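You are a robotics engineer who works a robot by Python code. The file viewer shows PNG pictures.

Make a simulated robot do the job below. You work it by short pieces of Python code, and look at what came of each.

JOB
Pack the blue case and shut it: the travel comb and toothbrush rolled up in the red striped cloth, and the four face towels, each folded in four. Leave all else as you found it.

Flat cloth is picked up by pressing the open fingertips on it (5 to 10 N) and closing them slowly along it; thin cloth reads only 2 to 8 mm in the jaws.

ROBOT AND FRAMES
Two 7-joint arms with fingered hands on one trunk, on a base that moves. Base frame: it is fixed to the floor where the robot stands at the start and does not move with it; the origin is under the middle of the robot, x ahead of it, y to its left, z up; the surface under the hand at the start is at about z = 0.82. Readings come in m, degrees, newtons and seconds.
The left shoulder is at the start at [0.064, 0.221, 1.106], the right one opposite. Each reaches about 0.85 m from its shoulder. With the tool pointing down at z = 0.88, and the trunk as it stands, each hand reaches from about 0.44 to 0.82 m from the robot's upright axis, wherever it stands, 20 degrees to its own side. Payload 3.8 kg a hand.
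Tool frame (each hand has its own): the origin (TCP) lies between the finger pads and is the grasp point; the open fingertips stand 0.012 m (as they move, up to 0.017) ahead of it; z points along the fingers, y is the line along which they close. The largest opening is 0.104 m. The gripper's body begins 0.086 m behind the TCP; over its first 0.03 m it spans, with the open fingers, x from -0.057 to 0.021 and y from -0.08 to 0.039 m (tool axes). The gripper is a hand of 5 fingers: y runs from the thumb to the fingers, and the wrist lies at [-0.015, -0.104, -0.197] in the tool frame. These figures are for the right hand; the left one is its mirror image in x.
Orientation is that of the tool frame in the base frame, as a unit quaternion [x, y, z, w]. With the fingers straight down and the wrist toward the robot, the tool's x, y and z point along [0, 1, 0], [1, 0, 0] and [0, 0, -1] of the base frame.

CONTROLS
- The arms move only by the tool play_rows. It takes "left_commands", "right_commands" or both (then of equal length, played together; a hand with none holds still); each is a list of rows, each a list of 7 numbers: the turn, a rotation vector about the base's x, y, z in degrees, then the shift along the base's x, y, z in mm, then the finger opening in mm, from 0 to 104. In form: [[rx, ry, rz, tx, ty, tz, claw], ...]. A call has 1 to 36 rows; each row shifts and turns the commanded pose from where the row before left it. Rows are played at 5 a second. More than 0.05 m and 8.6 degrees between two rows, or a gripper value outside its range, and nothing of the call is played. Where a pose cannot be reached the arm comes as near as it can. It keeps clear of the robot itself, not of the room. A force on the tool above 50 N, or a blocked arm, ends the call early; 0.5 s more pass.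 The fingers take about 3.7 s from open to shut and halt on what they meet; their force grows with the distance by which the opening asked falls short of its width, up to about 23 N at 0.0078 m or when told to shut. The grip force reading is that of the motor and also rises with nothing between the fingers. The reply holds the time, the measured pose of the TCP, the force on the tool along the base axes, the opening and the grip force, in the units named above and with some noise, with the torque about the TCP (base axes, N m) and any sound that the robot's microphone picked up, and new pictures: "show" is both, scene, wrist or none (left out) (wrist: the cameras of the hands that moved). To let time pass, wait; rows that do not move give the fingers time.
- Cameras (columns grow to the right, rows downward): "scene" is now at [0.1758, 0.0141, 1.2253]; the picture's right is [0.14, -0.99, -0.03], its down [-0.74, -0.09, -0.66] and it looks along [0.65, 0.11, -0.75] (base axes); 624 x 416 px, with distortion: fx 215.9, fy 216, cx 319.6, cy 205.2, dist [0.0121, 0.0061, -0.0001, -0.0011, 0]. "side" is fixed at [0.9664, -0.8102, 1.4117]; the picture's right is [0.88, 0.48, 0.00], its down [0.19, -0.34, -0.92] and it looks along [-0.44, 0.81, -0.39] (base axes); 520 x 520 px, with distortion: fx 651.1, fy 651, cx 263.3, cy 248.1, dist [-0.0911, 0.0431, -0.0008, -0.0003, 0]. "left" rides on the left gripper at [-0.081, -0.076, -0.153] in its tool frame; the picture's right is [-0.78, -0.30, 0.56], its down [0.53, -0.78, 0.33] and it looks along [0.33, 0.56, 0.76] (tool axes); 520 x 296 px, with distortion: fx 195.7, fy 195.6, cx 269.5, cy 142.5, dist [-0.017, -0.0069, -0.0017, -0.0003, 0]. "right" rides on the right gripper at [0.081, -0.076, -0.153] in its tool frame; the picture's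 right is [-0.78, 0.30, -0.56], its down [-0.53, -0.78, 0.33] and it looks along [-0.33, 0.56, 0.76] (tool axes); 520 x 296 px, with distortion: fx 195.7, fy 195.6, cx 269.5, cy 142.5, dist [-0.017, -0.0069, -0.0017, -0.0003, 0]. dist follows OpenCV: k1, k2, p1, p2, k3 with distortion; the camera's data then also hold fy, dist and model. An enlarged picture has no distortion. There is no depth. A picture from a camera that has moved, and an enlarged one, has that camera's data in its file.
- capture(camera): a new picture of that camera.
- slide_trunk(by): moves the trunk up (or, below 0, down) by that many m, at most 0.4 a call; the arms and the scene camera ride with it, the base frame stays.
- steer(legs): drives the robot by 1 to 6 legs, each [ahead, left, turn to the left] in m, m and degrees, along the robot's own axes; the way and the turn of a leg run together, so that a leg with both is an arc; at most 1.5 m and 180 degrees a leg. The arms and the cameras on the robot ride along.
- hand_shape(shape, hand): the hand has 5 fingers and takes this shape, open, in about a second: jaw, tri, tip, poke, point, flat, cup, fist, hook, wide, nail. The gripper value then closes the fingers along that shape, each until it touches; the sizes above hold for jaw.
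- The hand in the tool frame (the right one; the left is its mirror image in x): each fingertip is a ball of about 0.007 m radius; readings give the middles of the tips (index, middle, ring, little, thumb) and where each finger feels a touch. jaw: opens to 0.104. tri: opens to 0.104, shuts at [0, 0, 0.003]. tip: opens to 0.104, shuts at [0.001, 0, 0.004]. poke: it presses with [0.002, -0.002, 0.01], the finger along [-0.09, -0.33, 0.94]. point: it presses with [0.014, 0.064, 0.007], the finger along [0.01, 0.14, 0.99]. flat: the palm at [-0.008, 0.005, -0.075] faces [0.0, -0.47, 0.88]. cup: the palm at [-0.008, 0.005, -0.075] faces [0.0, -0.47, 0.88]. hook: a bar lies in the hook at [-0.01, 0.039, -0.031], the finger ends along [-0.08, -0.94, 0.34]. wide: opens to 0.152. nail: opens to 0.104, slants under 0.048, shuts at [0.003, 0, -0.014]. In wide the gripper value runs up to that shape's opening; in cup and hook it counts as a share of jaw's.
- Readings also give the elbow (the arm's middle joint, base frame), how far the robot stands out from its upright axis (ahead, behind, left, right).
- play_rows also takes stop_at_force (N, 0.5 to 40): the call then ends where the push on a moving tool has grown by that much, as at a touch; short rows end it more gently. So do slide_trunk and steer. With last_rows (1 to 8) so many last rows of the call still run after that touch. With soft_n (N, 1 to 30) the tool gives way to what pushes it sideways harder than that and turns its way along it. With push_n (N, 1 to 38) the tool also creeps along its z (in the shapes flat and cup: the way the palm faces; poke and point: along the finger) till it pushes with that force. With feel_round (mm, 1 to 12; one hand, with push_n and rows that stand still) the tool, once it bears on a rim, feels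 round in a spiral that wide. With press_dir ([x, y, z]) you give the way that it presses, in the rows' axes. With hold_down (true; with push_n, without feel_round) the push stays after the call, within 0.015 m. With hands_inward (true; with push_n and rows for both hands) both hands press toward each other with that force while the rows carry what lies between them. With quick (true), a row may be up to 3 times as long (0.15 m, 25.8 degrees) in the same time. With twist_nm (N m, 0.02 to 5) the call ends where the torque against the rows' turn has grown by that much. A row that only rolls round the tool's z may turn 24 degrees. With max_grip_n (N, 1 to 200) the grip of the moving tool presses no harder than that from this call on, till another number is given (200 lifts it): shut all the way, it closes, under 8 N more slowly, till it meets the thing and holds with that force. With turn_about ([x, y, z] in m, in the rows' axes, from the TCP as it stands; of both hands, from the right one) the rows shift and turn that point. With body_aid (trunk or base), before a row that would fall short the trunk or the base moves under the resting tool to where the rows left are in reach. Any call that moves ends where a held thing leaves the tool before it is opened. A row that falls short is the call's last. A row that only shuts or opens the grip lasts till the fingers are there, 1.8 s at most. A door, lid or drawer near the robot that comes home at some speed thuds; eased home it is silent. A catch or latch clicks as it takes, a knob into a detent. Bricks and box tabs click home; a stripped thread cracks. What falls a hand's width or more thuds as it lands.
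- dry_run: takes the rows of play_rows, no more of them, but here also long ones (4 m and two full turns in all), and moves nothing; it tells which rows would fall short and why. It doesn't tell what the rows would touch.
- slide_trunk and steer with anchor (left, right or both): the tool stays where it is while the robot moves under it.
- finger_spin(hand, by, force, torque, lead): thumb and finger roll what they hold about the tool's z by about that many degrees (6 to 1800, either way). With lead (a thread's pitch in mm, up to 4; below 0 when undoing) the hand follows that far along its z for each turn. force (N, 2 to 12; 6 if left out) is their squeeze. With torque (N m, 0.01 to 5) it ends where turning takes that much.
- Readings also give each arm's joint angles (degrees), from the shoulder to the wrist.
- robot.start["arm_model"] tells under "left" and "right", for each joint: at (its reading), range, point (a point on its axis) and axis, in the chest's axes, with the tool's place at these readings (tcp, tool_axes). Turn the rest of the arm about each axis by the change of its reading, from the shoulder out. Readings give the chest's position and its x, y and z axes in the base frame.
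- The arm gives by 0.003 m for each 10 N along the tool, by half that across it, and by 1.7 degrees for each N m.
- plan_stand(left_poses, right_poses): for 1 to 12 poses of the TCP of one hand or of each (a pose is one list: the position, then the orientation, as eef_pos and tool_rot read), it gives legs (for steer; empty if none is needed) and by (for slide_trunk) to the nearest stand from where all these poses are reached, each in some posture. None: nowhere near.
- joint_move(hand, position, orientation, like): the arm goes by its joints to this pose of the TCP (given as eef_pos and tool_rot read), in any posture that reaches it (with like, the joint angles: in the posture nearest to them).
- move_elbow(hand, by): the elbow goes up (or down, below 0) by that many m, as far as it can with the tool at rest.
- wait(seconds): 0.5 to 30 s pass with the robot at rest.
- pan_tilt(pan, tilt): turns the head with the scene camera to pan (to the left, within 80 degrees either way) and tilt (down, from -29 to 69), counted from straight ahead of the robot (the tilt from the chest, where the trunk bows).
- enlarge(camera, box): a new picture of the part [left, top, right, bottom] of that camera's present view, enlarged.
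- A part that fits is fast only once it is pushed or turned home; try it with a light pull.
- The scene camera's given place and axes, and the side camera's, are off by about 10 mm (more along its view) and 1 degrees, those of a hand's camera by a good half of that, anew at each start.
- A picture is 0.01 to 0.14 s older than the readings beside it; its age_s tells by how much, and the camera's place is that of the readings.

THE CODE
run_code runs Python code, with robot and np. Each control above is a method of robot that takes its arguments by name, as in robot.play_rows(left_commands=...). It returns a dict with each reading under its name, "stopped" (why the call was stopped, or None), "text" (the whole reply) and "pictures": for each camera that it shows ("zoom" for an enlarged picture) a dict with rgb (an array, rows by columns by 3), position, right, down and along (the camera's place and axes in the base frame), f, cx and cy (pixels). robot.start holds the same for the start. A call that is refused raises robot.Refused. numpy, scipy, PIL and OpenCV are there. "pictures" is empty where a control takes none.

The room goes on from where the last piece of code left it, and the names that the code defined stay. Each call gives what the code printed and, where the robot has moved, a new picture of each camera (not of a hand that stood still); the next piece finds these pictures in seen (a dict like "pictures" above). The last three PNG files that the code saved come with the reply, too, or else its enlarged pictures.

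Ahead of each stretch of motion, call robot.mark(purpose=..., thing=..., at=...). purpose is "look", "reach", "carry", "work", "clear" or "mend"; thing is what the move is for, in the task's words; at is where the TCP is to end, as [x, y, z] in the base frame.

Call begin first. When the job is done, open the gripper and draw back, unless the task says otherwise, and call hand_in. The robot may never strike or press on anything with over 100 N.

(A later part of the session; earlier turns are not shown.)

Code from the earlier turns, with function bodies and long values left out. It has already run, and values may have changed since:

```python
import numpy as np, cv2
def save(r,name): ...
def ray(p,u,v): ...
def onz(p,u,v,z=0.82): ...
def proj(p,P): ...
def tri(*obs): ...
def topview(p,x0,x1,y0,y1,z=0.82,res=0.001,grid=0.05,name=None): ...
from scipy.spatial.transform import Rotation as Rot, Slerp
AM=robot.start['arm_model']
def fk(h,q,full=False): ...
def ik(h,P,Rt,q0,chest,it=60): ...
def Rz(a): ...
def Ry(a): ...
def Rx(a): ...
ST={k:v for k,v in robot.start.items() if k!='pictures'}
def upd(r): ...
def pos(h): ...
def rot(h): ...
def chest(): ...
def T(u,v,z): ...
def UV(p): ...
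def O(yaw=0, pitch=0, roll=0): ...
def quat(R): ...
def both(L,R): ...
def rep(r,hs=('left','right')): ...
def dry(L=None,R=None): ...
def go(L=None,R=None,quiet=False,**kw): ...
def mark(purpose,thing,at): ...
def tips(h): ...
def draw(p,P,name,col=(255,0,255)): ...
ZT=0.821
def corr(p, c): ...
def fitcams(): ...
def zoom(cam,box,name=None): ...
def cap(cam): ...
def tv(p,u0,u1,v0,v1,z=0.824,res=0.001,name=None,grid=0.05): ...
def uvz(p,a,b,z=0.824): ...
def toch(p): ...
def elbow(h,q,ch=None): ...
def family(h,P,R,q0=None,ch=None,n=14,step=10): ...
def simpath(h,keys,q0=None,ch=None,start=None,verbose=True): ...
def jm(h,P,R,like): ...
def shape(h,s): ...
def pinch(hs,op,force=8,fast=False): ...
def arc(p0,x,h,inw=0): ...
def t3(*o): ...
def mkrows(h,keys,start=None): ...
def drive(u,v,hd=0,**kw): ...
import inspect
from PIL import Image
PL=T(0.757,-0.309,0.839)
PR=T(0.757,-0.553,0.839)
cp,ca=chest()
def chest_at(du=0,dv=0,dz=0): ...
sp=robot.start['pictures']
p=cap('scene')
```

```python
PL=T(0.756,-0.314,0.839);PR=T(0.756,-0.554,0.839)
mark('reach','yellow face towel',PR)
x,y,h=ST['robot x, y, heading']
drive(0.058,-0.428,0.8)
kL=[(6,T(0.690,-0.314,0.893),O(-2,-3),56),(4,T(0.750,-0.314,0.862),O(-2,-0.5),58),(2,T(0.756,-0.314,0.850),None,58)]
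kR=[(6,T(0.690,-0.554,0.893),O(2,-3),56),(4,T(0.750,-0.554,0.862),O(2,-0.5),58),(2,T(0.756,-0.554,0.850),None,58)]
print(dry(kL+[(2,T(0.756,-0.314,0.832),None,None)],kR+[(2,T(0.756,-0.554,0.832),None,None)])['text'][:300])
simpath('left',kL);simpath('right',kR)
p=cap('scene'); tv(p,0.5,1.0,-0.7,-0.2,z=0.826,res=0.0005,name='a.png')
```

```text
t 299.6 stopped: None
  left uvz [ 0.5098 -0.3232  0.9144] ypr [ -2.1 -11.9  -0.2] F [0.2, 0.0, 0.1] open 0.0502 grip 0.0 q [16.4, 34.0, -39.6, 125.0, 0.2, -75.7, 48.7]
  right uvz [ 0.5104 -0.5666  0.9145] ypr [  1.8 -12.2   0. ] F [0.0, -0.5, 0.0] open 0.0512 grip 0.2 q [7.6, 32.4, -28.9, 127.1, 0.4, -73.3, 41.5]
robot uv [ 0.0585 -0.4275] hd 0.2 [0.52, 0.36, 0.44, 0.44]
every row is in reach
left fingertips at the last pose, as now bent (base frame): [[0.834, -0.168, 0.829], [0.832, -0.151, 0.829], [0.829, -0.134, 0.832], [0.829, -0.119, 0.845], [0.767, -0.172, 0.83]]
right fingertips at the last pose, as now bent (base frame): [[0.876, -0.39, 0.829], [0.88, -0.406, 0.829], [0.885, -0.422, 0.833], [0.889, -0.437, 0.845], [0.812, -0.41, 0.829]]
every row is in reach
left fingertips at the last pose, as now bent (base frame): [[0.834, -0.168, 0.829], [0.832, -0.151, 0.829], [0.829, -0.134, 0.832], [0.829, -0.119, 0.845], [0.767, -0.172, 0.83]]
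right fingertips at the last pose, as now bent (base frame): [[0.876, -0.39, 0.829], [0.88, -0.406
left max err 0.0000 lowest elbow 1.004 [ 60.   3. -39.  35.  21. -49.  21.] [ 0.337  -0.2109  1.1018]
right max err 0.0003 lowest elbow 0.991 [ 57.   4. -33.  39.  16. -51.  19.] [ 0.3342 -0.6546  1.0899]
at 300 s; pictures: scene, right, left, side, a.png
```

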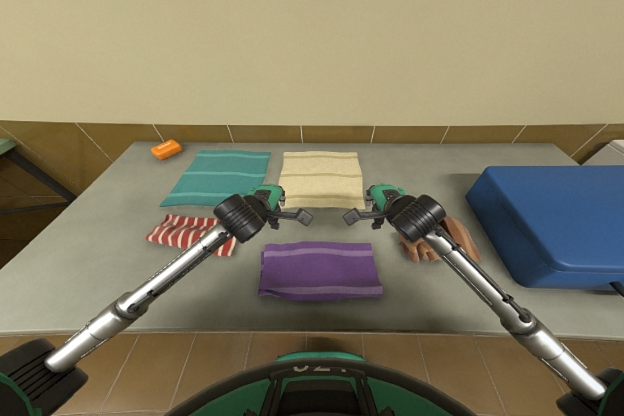

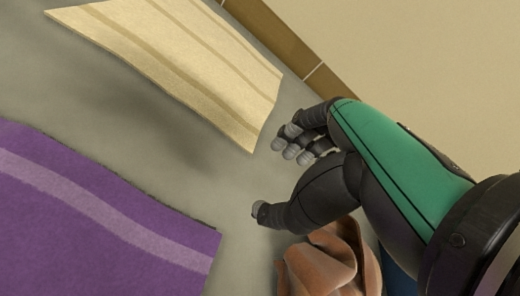

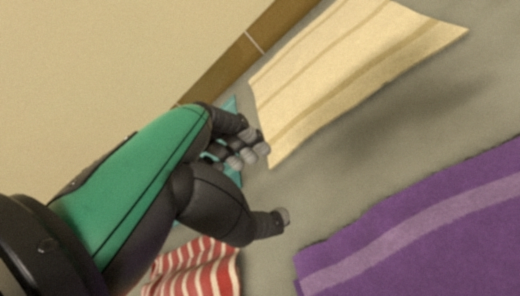

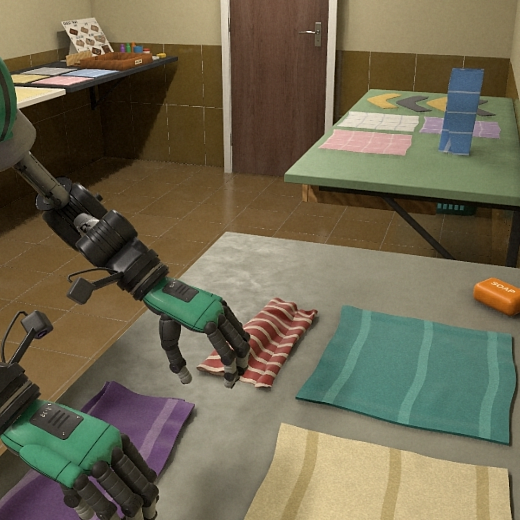

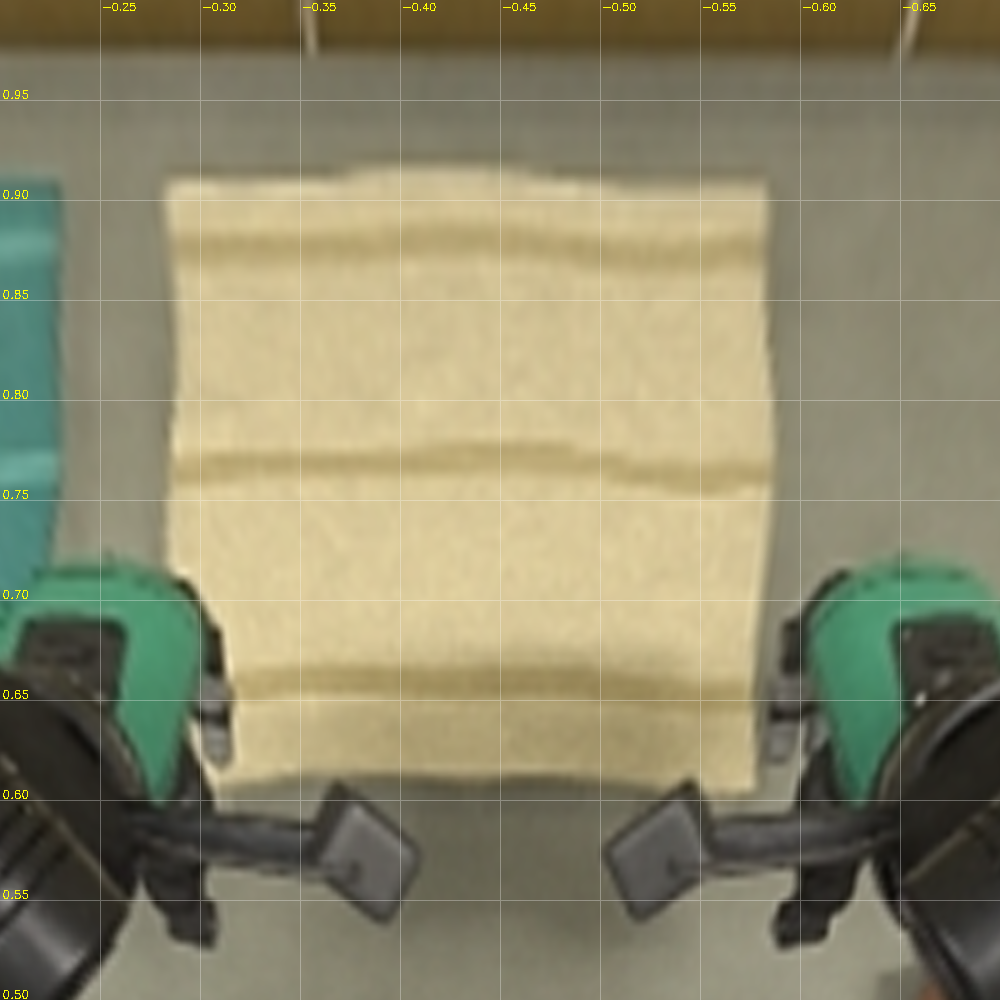

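```python
kL=[(6,T(0.690,-0.314,0.893),O(-2,-3),56),(4,T(0.750,-0.314,0.862),O(-2,-0.5),58),(3,T(0.755,-0.314,0.843),None,58)]
kR=[(6,T(0.690,-0.552,0.893),O(2,-3),56),(4,T(0.750,-0.552,0.862),O(2,-0.5),58),(3,T(0.755,-0.552,0.843),None,58)]
r=go(kL,kR)
for h,n in(('left','a.png'),('right','b.png')):
    p=cap(h);tv(p,0.58,0.93,-0.61,-0.26,z=0.827,res=0.0005,name=n)
    print([UV(t) for t in tips(h)])
```

```text
t 302.5 stopped: None
  left uvz [ 0.754  -0.3139  0.8439] ypr [-2.2 -0.6 -0.1] F [0.0, -0.4, 0.0] open 0.057 grip 0.0 q [59.2, 2.4, -37.6, 33.9, 19.7, -48.0, 20.4]
  right uvz [ 0.754  -0.5519  0.8434] ypr [ 2.  -0.5  0.1] F [0.2, -0.3, 0.2] open 0.057 grip 0.1 q [56.4, 3.1, -31.4, 37.5, 15.2, -50.1, 18.9]
   > left joints allow a turn about the tool's z of: [20.0, -20.0]
   > right joints allow a turn about the tool's z of: [30.0, -20.0]
[array([ 0.7904, -0.321 ,  0.8403]), array([ 0.7901, -0.3039,  0.8406]), array([ 0.7918, -0.2872,  0.8428]), array([ 0.7948, -0.2745,  0.8564]), array([ 0.717 , -0.3122,  0.8403])]
[array([ 0.7894, -0.5441,  0.8405]), array([ 0.7906, -0.5618,  0.839 ]), array([ 0.7907, -0.5791,  0.8444]), array([ 0.7944, -0.5938,  0.856 ]), array([ 0.7171, -0.5525,  0.8397])]
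at 303 s; pictures: scene, right, left, side, a.png, b.png
```

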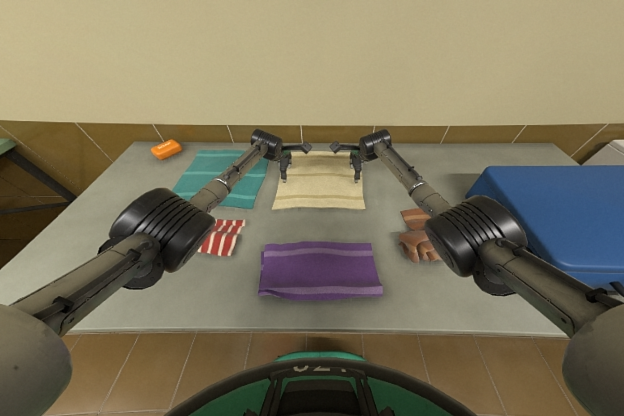

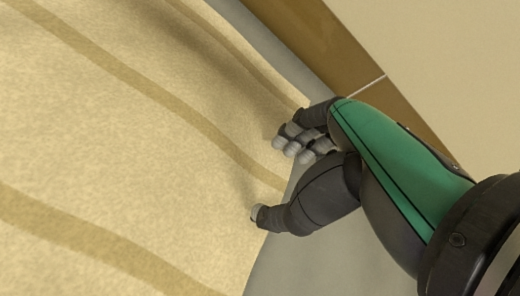

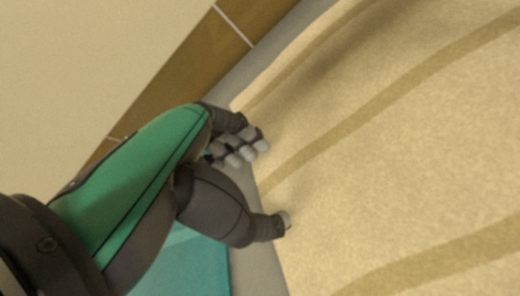

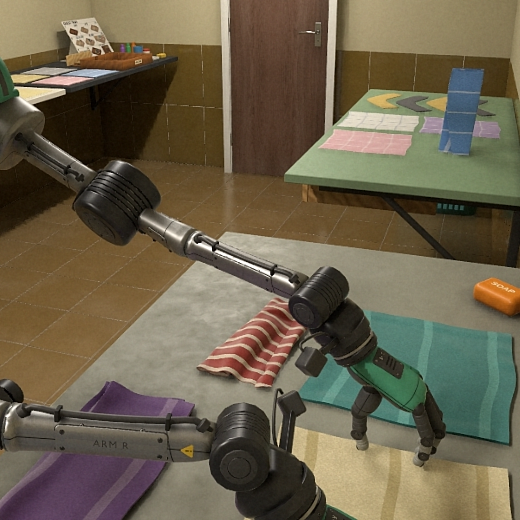

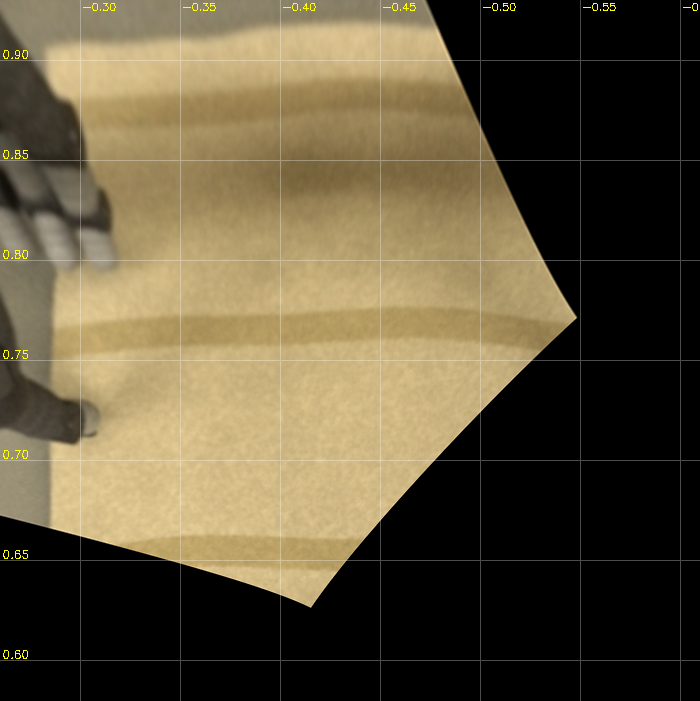

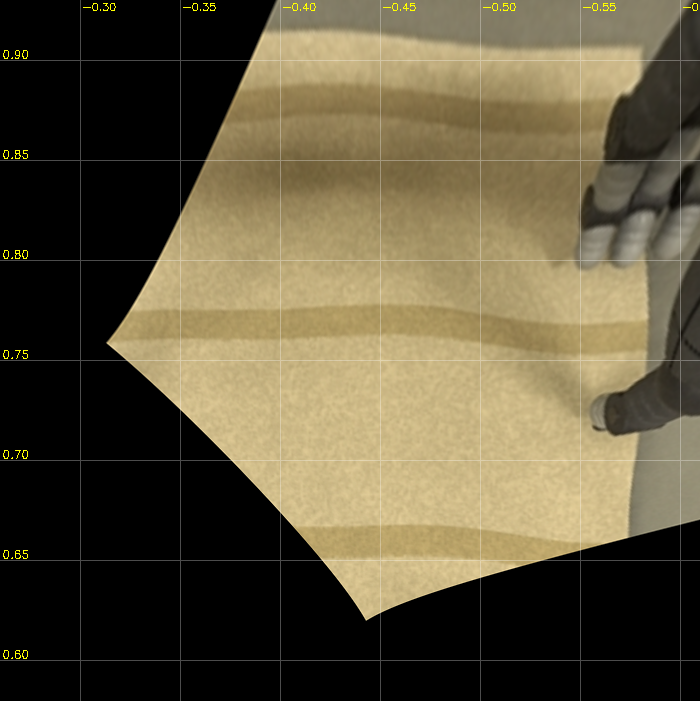

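```python
def pinch2(hs,op,force=8,npress=6,steps=3,**kw):
    k0=[(npress,None,None,op)]
    k1=[(steps,None,None,0),(2,None,None,0)]
    r=go(k0 if 'left' in hs else None,k0 if 'right' in hs else None,push_n=force,max_grip_n=200,**kw)
    r=go(k1 if 'left' in hs else None,k1 if 'right' in hs else None,push_n=force,**kw)
    return r
mark('work','yellow face towel (first fold)',T(0.755,-0.552,0.835))
r=pinch2(('left','right'),58,8,steps=4)
z=zoom('side',[280,350,450,520],'a.png')
```

```text
t 304.0 stopped: None
  left uvz [ 0.7542 -0.3141  0.8332] ypr [-2.2 -0.8 -0.1] F [0.0, 0.5, 7.6] open 0.0573 grip 0.1 q [60.5, 0.6, -37.5, 28.2, 19.8, -44.4, 19.3]
  right uvz [ 0.7544 -0.5515  0.8332] ypr [ 2.  -0.7  0.1] F [-0.6, -0.8, 6.4] open 0.0576 grip 0.1 q [57.6, 1.7, -31.4, 32.4, 15.2, -46.7, 18.4]
   > left_mean force: [0.11, 0.1, 2.9]
   > right_mean force: [0.09, -0.34, 2.58]
   > left joints allow a turn about the tool's z of: [10.0, -20.0]
   > right joints allow a turn about the tool's z of: [20.0, -20.0]
t 306.9 stopped: None
  left uvz [ 0.7553 -0.3153  0.8323] ypr [-2.2 -1.2 -0.2] F [0.5, -1.3, 8.6] open 0.0102 grip 22.7 q [60.7, 0.3, -37.4, 27.4, 19.8, -43.6, 19.4]
  right uvz [ 0.7556 -0.5502  0.8323] ypr [ 1.9 -1.2  0.2] F [1.2, -0.5, 9.6] open 0.0102 grip 23.4 q [57.6, 1.6, -31.4, 32.1, 15.0, -45.9, 18.5]
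   > left_mean force: [1.17, 0.07, 7.6]
   > right_mean force: [1.28, 0.08, 7.27]
   > left joints allow a turn about the tool's z of: [10.0, -20.0]
   > right joints allow a turn about the tool's z of: [20.0, -20.0]
at 307 s; pictures: scene, right, left, side, a.png
```

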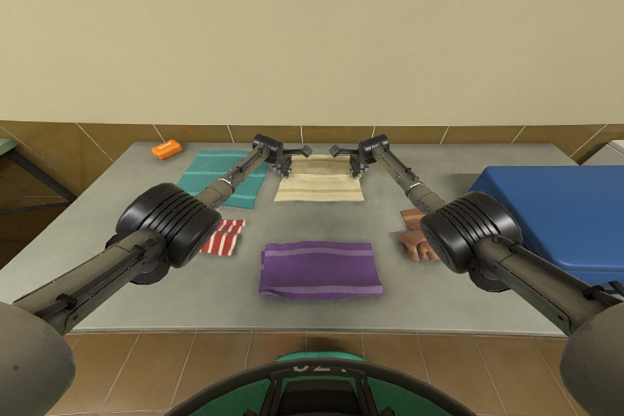

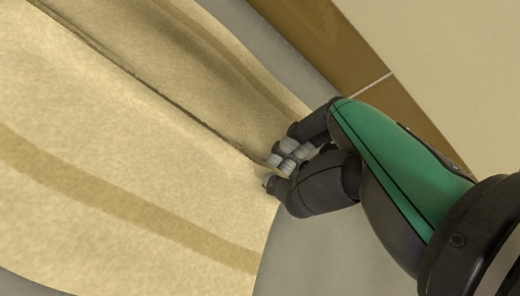

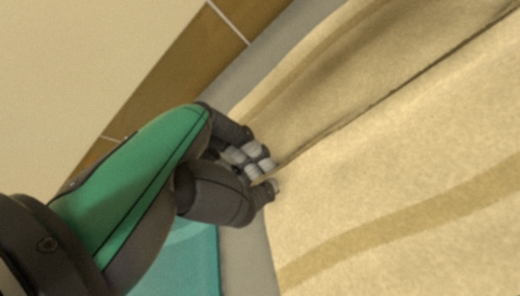

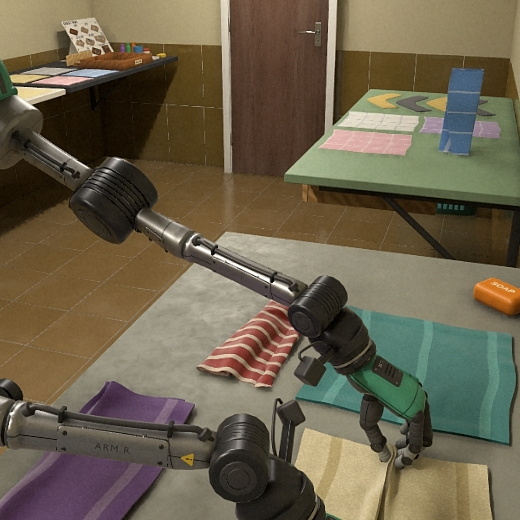

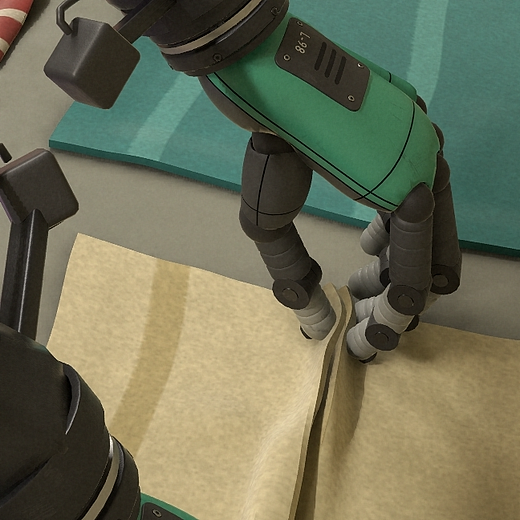

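```python
kL=[(3,T(0.755,-0.313,0.856),O(-2,0),None),(6,T(0.738,-0.311,0.945),O(-2,1),None),(3,T(0.722,-0.310,0.980),O(-2,1),None)]
kR=[(3,T(0.755,-0.553,0.856),O(2,0),None),(6,T(0.738,-0.555,0.945),O(2,1),None),(3,T(0.722,-0.556,0.980),O(2,1),None)]
print(dry(kL,kR)['text'][:100])
r=go(kL,kR)
z=zoom('side',[230,250,500,520],'a.png')
z=zoom('scene',[250,110,400,210],'b.png')
```

```text
every row is in reach
left fingertips at the last pose, as now bent (base frame): [[0.778, -0.171, 0.971], [0.776, -0.155, 0.971], [0.768, -0.139, 0.973], [0.768, -0.124, 0.986], [0.759, -0.17, 0.973]]
right fingertips at the last pose, as now bent (base frame): [[0.821, -0.404, 0.969], [0.825, -0.421, 0.97], [0.825, -0.439, 0.972], [0.831, -0.453, 0.985], [0.805, -0.412, 0.972]]
every row is in reach
left fingertips at the last pose, as now bent (base frame): [[0.778, -0.171, 0
t 309.9 stopped: None
  left uvz [ 0.72   -0.3099  0.9734] ypr [-1.7  1.6 -0.2] F [0.8, -4.7, -0.6] open 0.0026 grip 23.2 q [57.2, 11.1, -34.0, 65.8, 21.2, -76.0, 23.6]
  right uvz [ 0.7204 -0.5557  0.9729] ypr [ 2.4  1.3 -0. ] F [-0.8, 4.4, -0.2] open 0.0035 grip 23.3 q [55.7, 12.5, -32.4, 67.8, 20.9, -76.3, 22.7]
   > left joints allow a turn about the tool's z of: [60.0, -60.0]
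   > right joints allow a turn about the tool's z of: [60.0, -60.0]
at 310 s; pictures: scene, right, left, side, a.png, b.png
```

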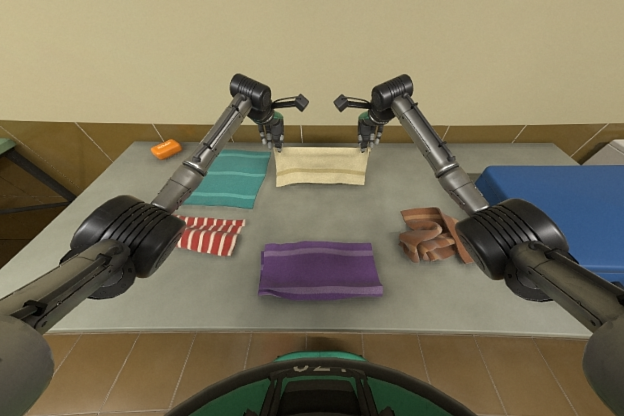

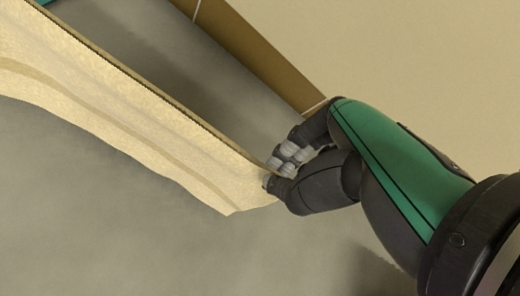

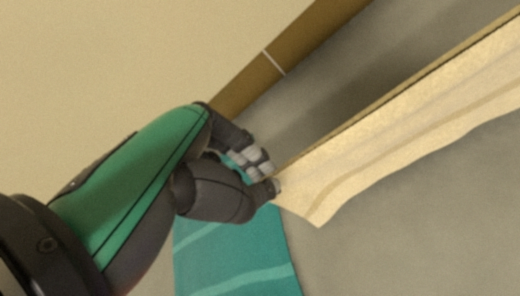

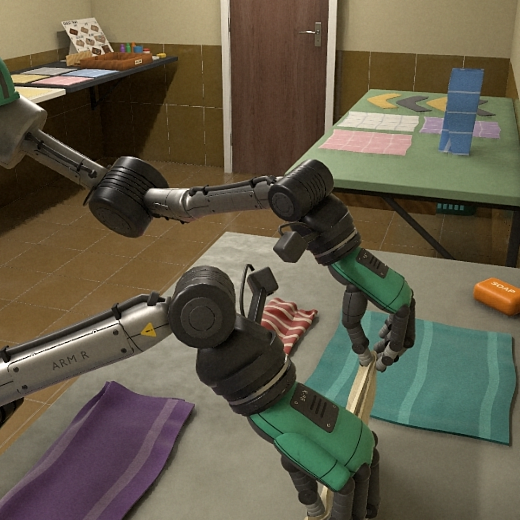

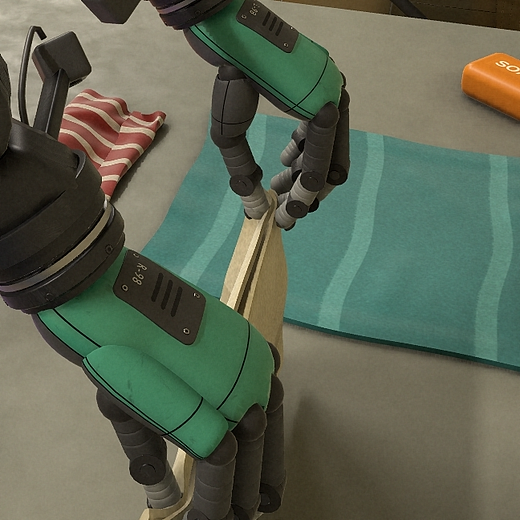

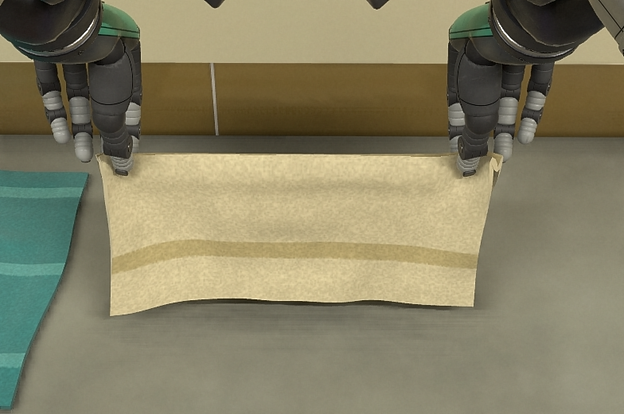

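```python
kL=[(3,T(0.705,-0.313,0.952),O(-2,-2),None),(6,T(0.635,-0.314,0.892),O(-2,-12),None),(5,T(0.580,-0.314,0.856),O(-2,-20),None),(3,T(0.560,-0.314,0.845),O(-2,-24),None)]
kR=[(3,T(0.705,-0.553,0.952),O(2,-2),None),(6,T(0.635,-0.552,0.892),O(2,-12),None),(5,T(0.580,-0.552,0.856),O(2,-20),None),(3,T(0.560,-0.552,0.845),O(2,-24),None)]
print(dry(kL,kR)['text'][:22]);simpath('left',kL);simpath('right',kR)
r=go(kL,kR)
z=zoom('side',[150,350,320,520],'a.png')
z=zoom('scene',[240,160,400,267],'b.png')
```

```text
every row is in reach
left fingertips at the last pose, as now bent (base frame): [[0.622, -0.204, 0.845], [0.618, -0.191, 0.846], [0.608, -0.174, 0.846], [0.603, -0.16, 0.859], [0.604, -0.205, 0.841]]
right fingertips at the last pose, as now bent (base frame): [[0.664, -0.434, 0.846], [0.665, -0.448, 0.845], [0.663, -0.465, 0.845], [0.663, -0.48, 0.858], [0.648, -0.441, 0.84]]
every row is in reach

left max err 0.0000 lowest elbow 0.980 [  9.  28. -37. 109. -19. -50.  54.] [ 0.1275 -0.0875  0.9804]
right max err 0.0000 lowest elbow 0.980 [  7.  28. -35. 110. -19. -50.  53.] [ 0.1254 -0.7755  0.9796]
t 316.9 stopped: None
  left uvz [ 0.5603 -0.3119  0.8454] ypr [ -1.9 -23.8   0.2] F [0.0, -0.2, 0.3] open 0.0026 grip 23.1 q [9.2, 28.6, -37.6, 108.8, -19.1, -50.9, 54.3]
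  right uvz [ 0.5601 -0.5543  0.8449] ypr [  1.5 -23.6  -0.1] F [0.3, -0.1, 0.2] open 0.0029 grip 22.5 q [6.7, 28.1, -34.6, 109.7, -19.4, -50.6, 53.1]
   > left joints allow a turn about the tool's z of: [70.0, -80.0]
   > right joints allow a turn about the tool's z of: [80.0, -270.0]
at 317 s; pictures: scene, right, left, side, a.png, b.png
```

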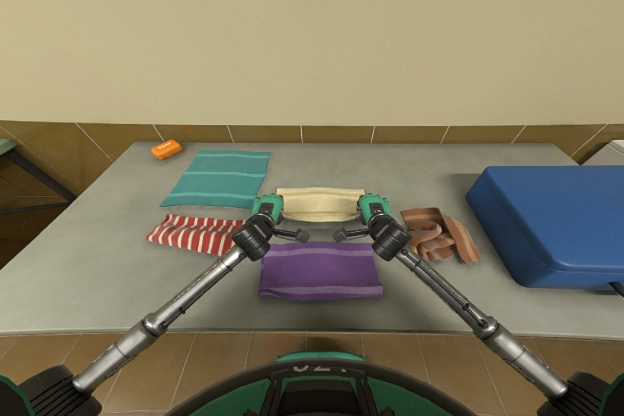

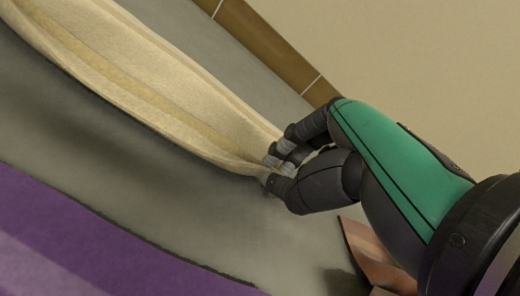

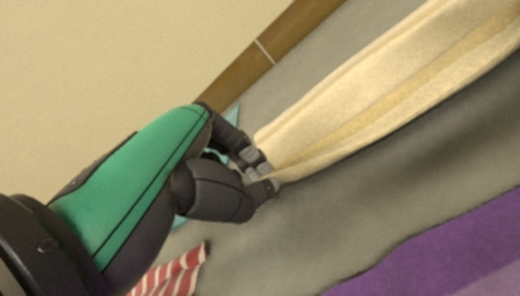

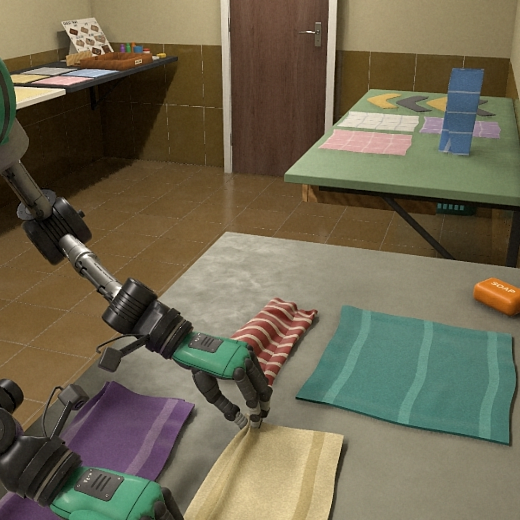

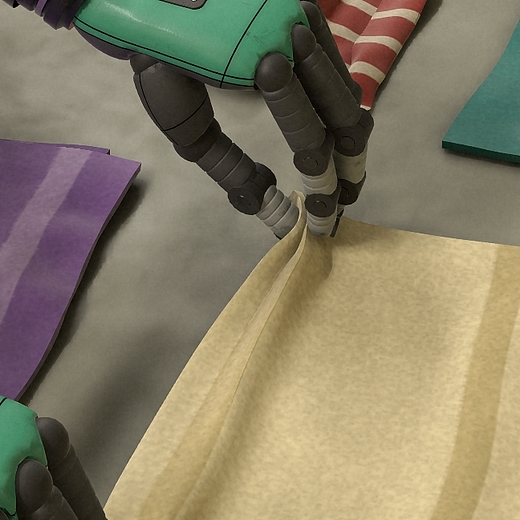

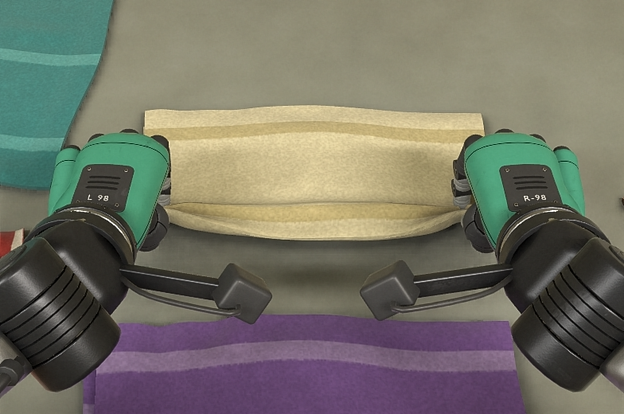

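```python
mark('clear','yellow face towel',T(0.50,-0.60,1.0))
kL=[(1,None,None,24),(3,T(0.553,-0.312,0.872),O(-2,-20),36),(7,T(0.500,-0.250,1.0),O(-2,-20),60)]
kR=[(1,None,None,24),(3,T(0.553,-0.554,0.872),O(2,-20),36),(7,T(0.500,-0.610,1.0),O(2,-20),60)]
print(dry(kL,kR)['text'][:22]);simpath('left',kL);simpath('right',kR)
p=cap('scene')
for px in[(467,197),(522,287),(612,288)]:print(uvz(p,*px,ZT))
r=go(kL,kR)
p=cap('scene'); tv(p,0.25,0.95,-1.3,-0.2,z=0.826,name='a.png')
z=zoom('scene',[444,150,624,310],'b.png')
```

```text
every row is in reach
left fingertips at the last pose, as now bent (base frame): [[0.552, -0.152, 1.0], [0.546, -0.139, 1.0], [0.537, -0.124, 1.0], [0.532, -0.11, 1.013], [0.534, -0.155, 0.996]]
right fingertips at the last pose, as now bent (base frame): [[0.616, -0.495, 0.999], [0.618, -0.514, 1.0], [0.615, -0.531, 1.0], [0.615, -0.547, 1.013], [0.6, -0.504, 0.997]]
every row is in reach

left max err 0.0000 lowest elbow 0.982 [  8.  47. -21. 139.   9. -73.  46.] [ 0.1209 -0.0055  1.0376]
right max err 0.0000 lowest elbow 0.980 [  5.  44. -19. 140.   8. -74.  44.] [ 0.1207 -0.8499  1.0295]
[ 0.6591 -0.929   0.821 ]
[ 0.3592 -0.9281  0.821 ]
[ 0.3613 -1.1339  0.821 ]
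t 320.3 stopped: None
  left uvz [ 0.4997 -0.2508  0.9997] ypr [ -2.1 -20.3   0.1] F [0.0, -0.2, -0.4] open 0.0598 grip 0.1 q [8.1, 47.0, -22.1, 139.3, 8.7, -72.8, 46.6]
  right uvz [ 0.4995 -0.6095  1.0003] ypr [  2.1 -20.2   0. ] F [0.1, -0.3, 0.1] open 0.0586 grip 0.2 q [5.4, 45.0, -19.2, 140.2, 7.8, -73.5, 44.8]
   > left joints allow a turn about the tool's z of: [250.0, -90.0]
   > right joints allow a turn about the tool's z of: [90.0, -250.0]
at 320 s; pictures: scene, right, left, side, a.png, b.png
```

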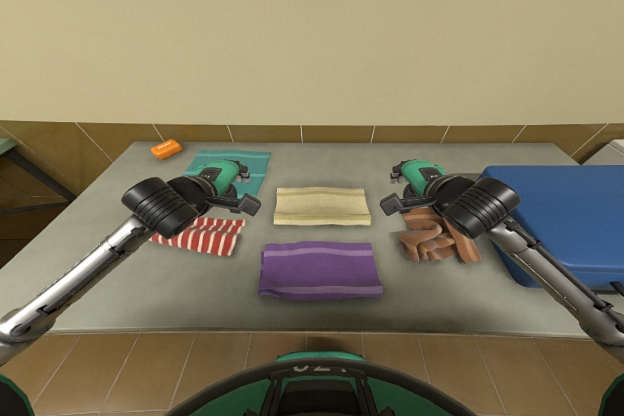

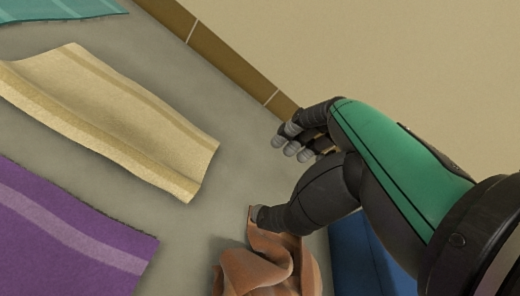

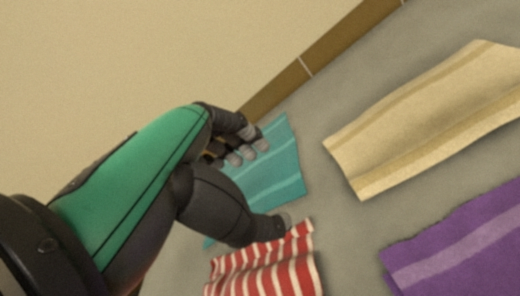

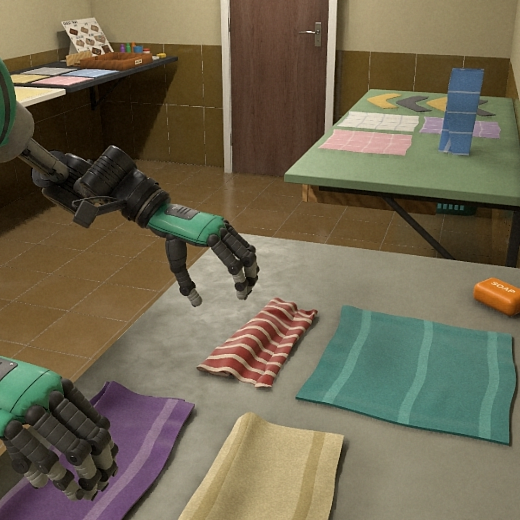

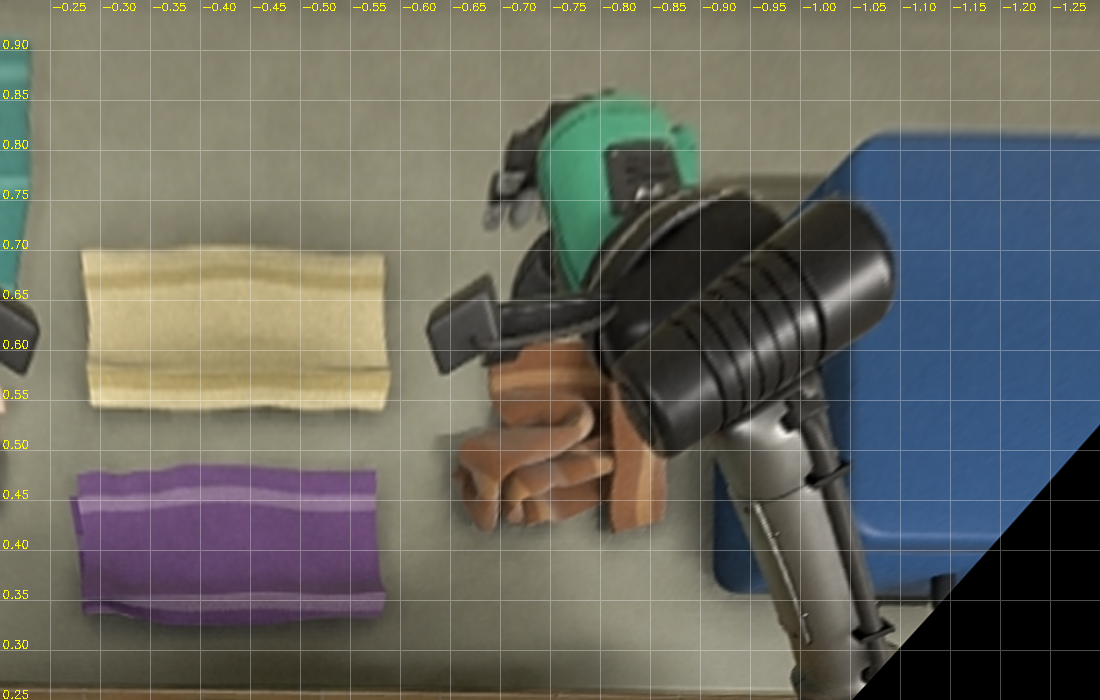

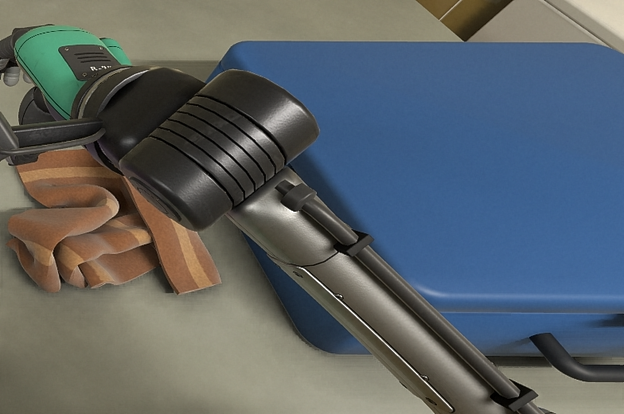

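```python
mark('reach','blue case lid',T(0.34,-1.14,0.92))
drive(-0.07,-1.10,0)
p=cap('scene');Image.fromarray(p['rgb']).resize((1248,832),Image.BICUBIC).save('a.png')
z=zoom('scene',[270,190,410,290],'b.png')
```

```text
t 325.2 stopped: None
  left uvz [ 0.3795 -0.9349  0.9994] ypr [ -2.2 -20.2   0. ] F [0.2, -0.4, -0.2] open 0.0598 grip 0.1 q [8.2, 47.0, -22.1, 139.3, 8.6, -72.8, 46.6]
  right uvz [ 0.3784 -1.2935  1.    ] ypr [  2.1 -20.1  -0.1] F [0.2, -0.1, -0.1] open 0.0586 grip 0.1 q [5.4, 45.0, -19.3, 140.1, 7.8, -73.5, 44.8]
robot uv [-0.0692 -1.1164] hd 0.7 [0.5, 0.36, 0.5, 0.5]
at 325 s; pictures: scene, right, left, side, a.png, b.png
```

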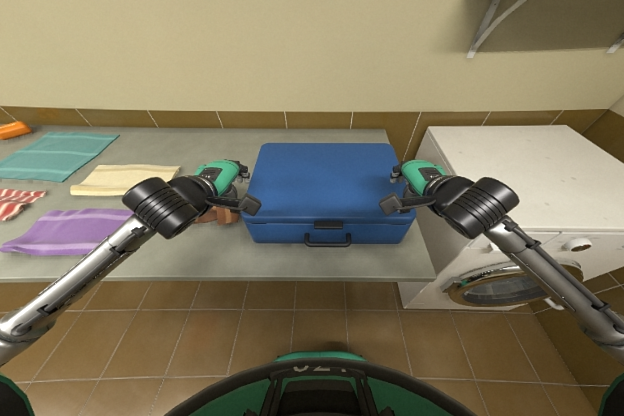

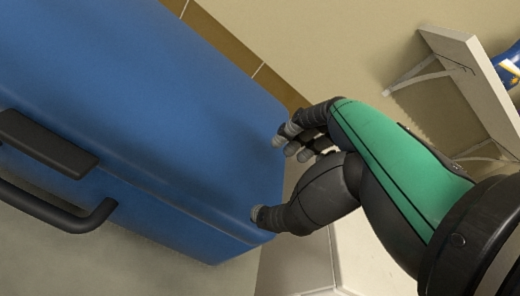

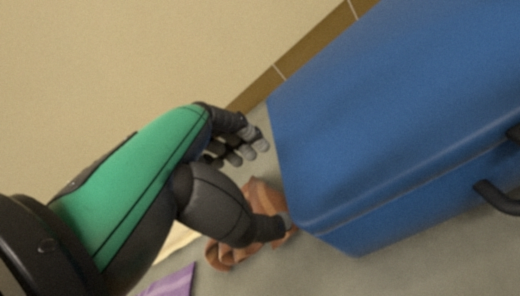

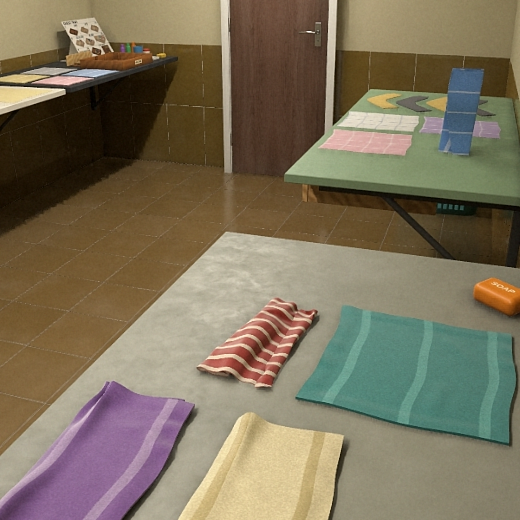

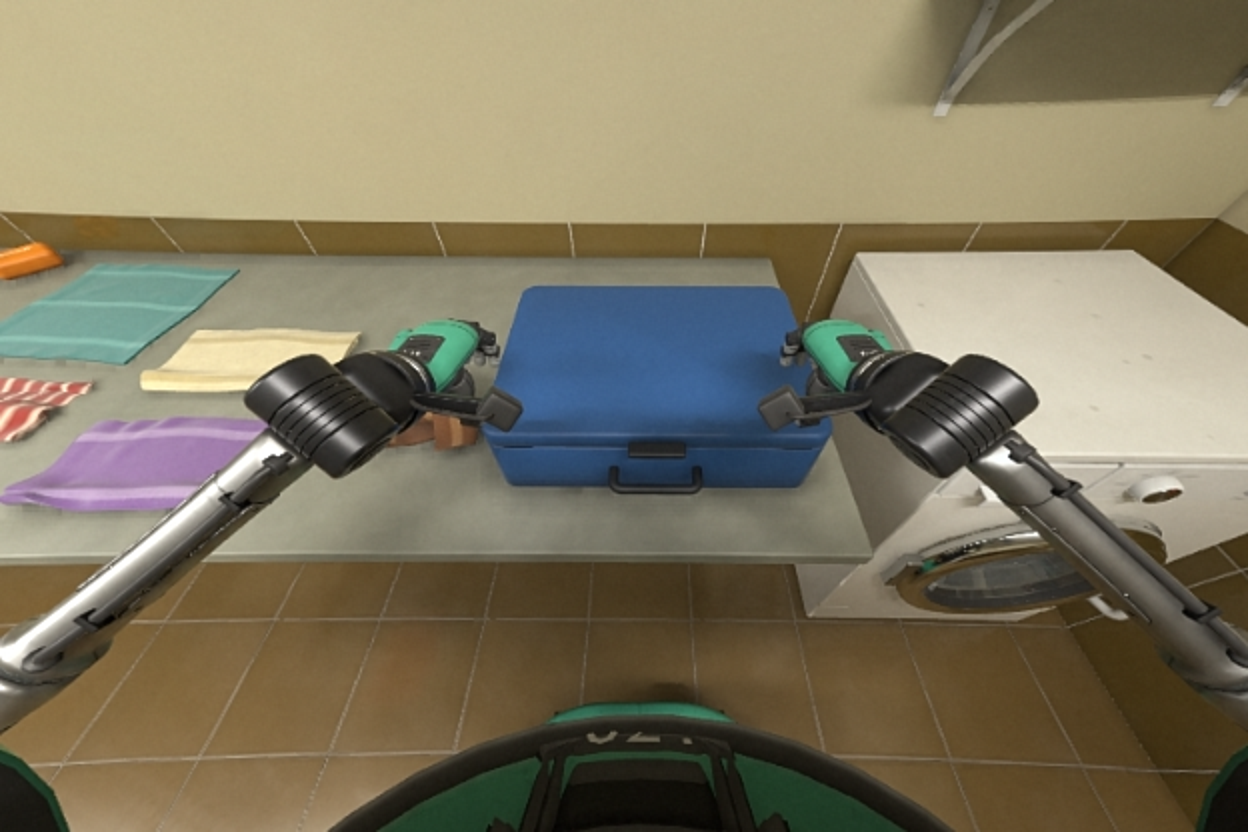

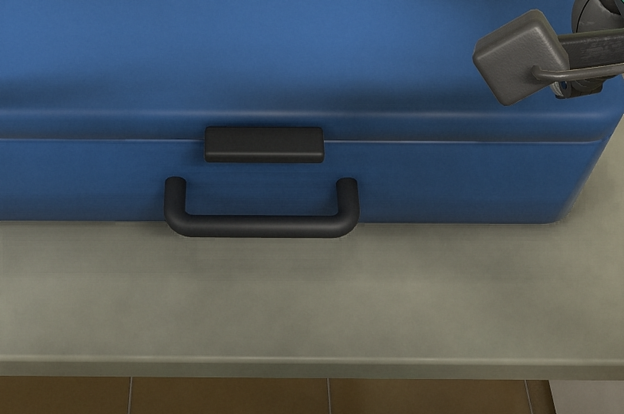

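```python
zs=zoom('scene',[290,205,370,258],'a.png')
zr=zoom('right',[0,90,160,250],'b.png')
zl=zoom('left',[400,90,520,230],'c.png')
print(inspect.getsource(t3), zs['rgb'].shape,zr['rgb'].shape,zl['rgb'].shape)
```

```text
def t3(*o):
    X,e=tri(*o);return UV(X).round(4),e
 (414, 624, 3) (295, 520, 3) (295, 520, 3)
at 325 s; pictures: a.png, b.png, c.png
```

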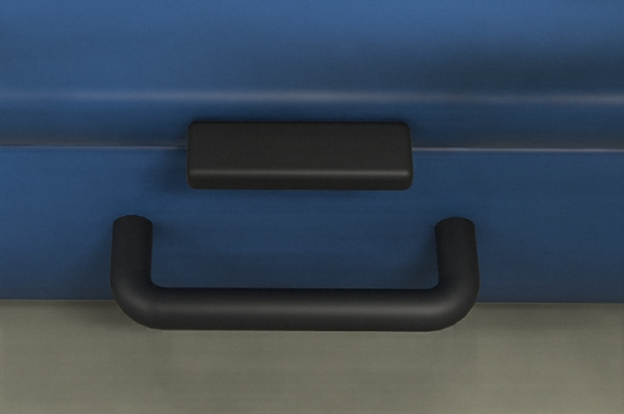

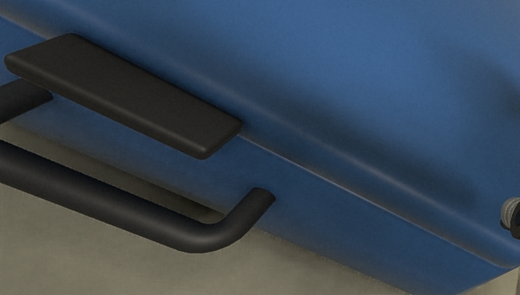

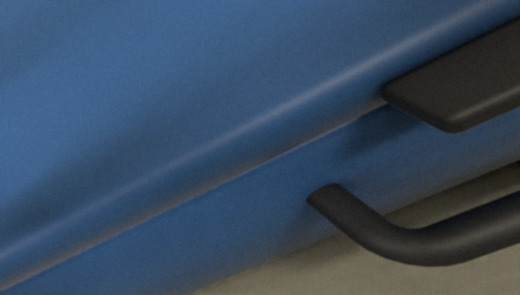

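```python
print('tab top back right',t3((zs,408,123),(zr,241,121)))
print('tab top front right',t3((zs,411,172),(zr,205,149)))
print('tab bottom front right',t3((zs,409,190),(zr,203,159)))
print('tab top back left',t3((zs,191,122),(zr,72,33),(zl,384,85)))
print('tab top front left',t3((zs,189,170),(zr,6,56),(zl,448,123)))
print('tab bottom front left',t3((zs,191,188),(zr,9,70),(zl,450,133)))
print('handle root right',t3((zs,455,222),(zr,264,194)))
print('handle root left',t3((zs,132,220),(zl,323,191)))
print('handle corner right',t3((zs,452,303),(zr,212,237)))
p=cap('scene')
for px in[(256,242),(399,243)]:print('foot',uvz(p,*px,ZT))
for zz in(0.92,0.93,0.94):print(zz,uvz(p,328,143,zz),uvz(p,260,147,zz),uvz(p,394,147,zz), uvz(zs,300,95,zz))
for zz in(0.89,0.90,0.91):print('seam',zz,uvz(zs,100,146,zz),uvz(zs,500,149,zz))
print(uvz(zs,50,299,ZT),uvz(zs,550,303,ZT))
```

```text
tab top back right (array([ 0.3488, -1.1697,  0.9437]), [0.0007, 0.0007])
tab top front right (array([ 0.3311, -1.1693,  0.9431]), [0.0008, 0.0008])
tab bottom front right (array([ 0.3312, -1.1693,  0.9338]), [0.001, 0.001])
tab top back left (array([ 0.349 , -1.1038,  0.9432]), [0.0004, 0.0017, 0.0016])
tab top front left (array([ 0.3306, -1.103 ,  0.9425]), [0.0008, 0.0017, 0.0024])
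tab bottom front left (array([ 0.3298, -1.1036,  0.9357]), [0.0001, 0.0017, 0.0017])
handle root right (array([ 0.3506, -1.1904,  0.8843]), [0.0, 0.0])
handle root left (array([ 0.3476, -1.0823,  0.8888]), [0.0012, 0.0012])
handle corner right (array([ 0.322 , -1.1863,  0.8823]), [0.0012, 0.0012])
foot [ 0.3638 -0.9335  0.821 ]
foot [ 0.3592 -1.3419  0.821 ]
0.92 [ 0.7067 -1.1461  0.92  ] [ 0.6831 -0.9096  0.92  ] [ 0.6813 -1.3743  0.92  ] [ 0.3768 -1.1384  0.92  ]
0.93 [ 0.6916 -1.1454  0.93  ] [ 0.6685 -0.9142  0.93  ] [ 0.6668 -1.3685  0.93  ] [ 0.3692 -1.1378  0.93  ]
0.94 [ 0.6765 -1.1448  0.94  ] [ 0.6539 -0.9189  0.94  ] [ 0.6522 -1.3626  0.94  ] [ 0.3616 -1.1373  0.94  ]
seam 0.89 [ 0.378  -1.0709  0.89  ] [ 0.3763 -1.2075  0.89  ]
seam 0.9 [ 0.3709 -1.0719  0.9   ] [ 0.3692 -1.2055  0.9   ]
seam 0.91 [ 0.3637 -1.0728  0.91  ] [ 0.3621 -1.2036  0.91  ]
[ 0.3589 -1.0494  0.821 ] [ 0.3567 -1.2319  0.821 ]
at 325 s; pictures: none, as the robot has not moved
```

```python
HG=np.array([0.668,0.929]);VT=-1.1365
def lidpt(p0,th,H=None):
    H=HG if H is None else H
    d=np.array(p0)-H;c,s=np.cos(np.radians(th)),np.sin(np.radians(th))
    return H+np.array([c*d[0]+s*d[1],-s*d[0]+c*d[1]])
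def prel(th): return np.interp(th,[0,105],[-80,-108])
def lidpose(th,c0=(0.3395,0.9385),v=VT-0.000,pr=None):
    c=lidpt(c0,th);R=O(0,(prel(th) if pr is None else pr)+th)
    return T(c[0],v,c[1])-R@np.array([0,0,0.0035]),R
x,y,hh=ST['robot x, y, heading'];ru=UV([x,y,0])
for su,sv in[(0.0,-0.88),(0.03,-0.88),(0.03,-0.92),(0.0,-0.92)]:
    ch=chest_at(su-ru[0],sv-ru[1],0);q=np.array(ST['right_joint angles'])
    p0=pos('right')+T(su-ru[0],sv-ru[1],0)-T(0,0,0);P,R=lidpose(0);P=P-R[:,2]*0.04
    for s in np.linspace(0,1,15):
        q,e=ik('right',p0*(1-s)+P*s,Slerp([0,1],Rot.from_matrix([rot('right'),R]))(s).as_matrix(),q,ch)
    print(su,sv,'pre',round(e,4),q.round(0),UV(elbow('right',q,ch)).round(2))
    for th in range(0,116,5):
        q,e=ik('right',*lidpose(th),q,ch)
        if th in(0,20,45,70,90,105,115):print('  ',th,round(e,4),q.round(0),UV(elbow('right',q,ch)).round(2))
```

```text
0.0 -0.88 pre 0.0 [ -28.   65.  -45.  118. -113.  -90.  137.] [-0.02 -1.36  1.11]
   0 0.0 [ -23.   62.  -44.  114. -111.  -84.  138.] [-0.02 -1.35  1.09]
   20 0.0168 [-26.  93. -35. 142. -81. -85. 130.] [ 0.05 -1.39  1.23]
   45 0.0516 [ 60. 103. -59. 142.  11. -34.  89.] [ 0.01 -1.39  1.28]
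   70 0.0 [ 84.  70. -58. 118.  50. -67.  50.] [ 0.16 -1.36  1.24]
   90 0.0001 [ 96.  42. -61.  74.  58. -74.  27.] [ 0.27 -1.27  1.27]
   105 0.0242 [109.   7. -64.   4.  64. -67.  -3.] [ 0.31 -1.1   1.34]
   115 0.095 [106.   6. -69.   4.  66. -69.  -2.] [ 0.31 -1.1   1.32]
0.03 -0.88 pre 0.0 [ -17.   70.  -64.  118. -111. -100.  134.] [ 0.03 -1.37  1.12]
   0 0.0 [ -12.   68.  -62.  116. -108.  -94.  135.] [ 0.04 -1.36  1.11]
   20 0.0245 [ -1.  93. -67. 142. -89. -89. 131.] [ 0.07 -1.39  1.23]
   45 0.073 [ 56. 112. -56. 142.   8. -20.  97.] [ 0.   -1.38  1.31]
   70 0.0001 [ 63.  67. -33. 124.  48. -75.  46.] [ 0.18 -1.36  1.2 ]
   90 0.0 [ 84.  41. -43.  83.  49. -84.  26.] [ 0.3  -1.27  1.23]
   105 0.0002 [104.  13. -48.  21.  49. -75.   3.] [ 0.34 -1.14  1.32]
   115 0.0678 [102.  13. -53.  21.  49. -76.   4.] [ 0.34 -1.14  1.3 ]
0.03 -0.92 pre 0.0 [  -4.   66.  -78.  119. -111. -100.  126.] [ 0.05 -1.39  1.1 ]
   0 0.0 [  -0.   64.  -75.  116. -107.  -96.  128.] [ 0.06 -1.39  1.09]
   20 0.0285 [ 19.  82. -87. 142. -90. -89. 120.] [ 0.08 -1.42  1.18]
   45 0.0849 [ 152.   95. -140.  142.   38.  -47.   62.] [ 0.08 -1.43  1.22]
   70 0.0 [ 160.   61. -140.  125.   57.  -52.   76.] [ 0.14 -1.38  1.38]
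   90 0.0001 [ 143.   38. -133.   84.   95.  -47.   45.] [ 0.23 -1.3   1.42]
   105 0.0001 [ 118.   13. -121.   24.  116.  -63.   10.] [ 0.33 -1.18  1.35]
   115 0.0616 [ 114.   13. -121.   24.  118.  -62.   10.] [ 0.34 -1.18  1.33]
0.0 -0.92 pre 0.0 [ -18.   62.  -57.  118. -113.  -90.  130.] [-0.01 -1.39  1.09]
   0 0.0 [ -13.   59.  -56.  115. -110.  -86.  132.] [ 0.   -1.38  1.08]
   20 0.0207 [ -6.  80. -55. 142. -84. -80. 119.] [ 0.04 -1.42  1.17]
   45 0.0607 [ 151.   86. -145.  142.   20.  -50.   82.] [ 0.07 -1.43  1.26]
   70 0.0 [ 156.   57. -140.  119.   57.  -48.   76.] [ 0.13 -1.37  1.39]
   90 0.0001 [ 138.   34. -131.   74.   98.  -46.   40.] [ 0.23 -1.28  1.41]
   105 0.0233 [ 111.    4. -117.    5.  118.  -65.    1.] [ 0.31 -1.13  1.32]
   115 0.0959 [ 107.    5. -114.    5.  119.  -67.    1.] [ 0.32 -1.13  1.3 ]
at 325 s; pictures: none, as the robot has not moved
```

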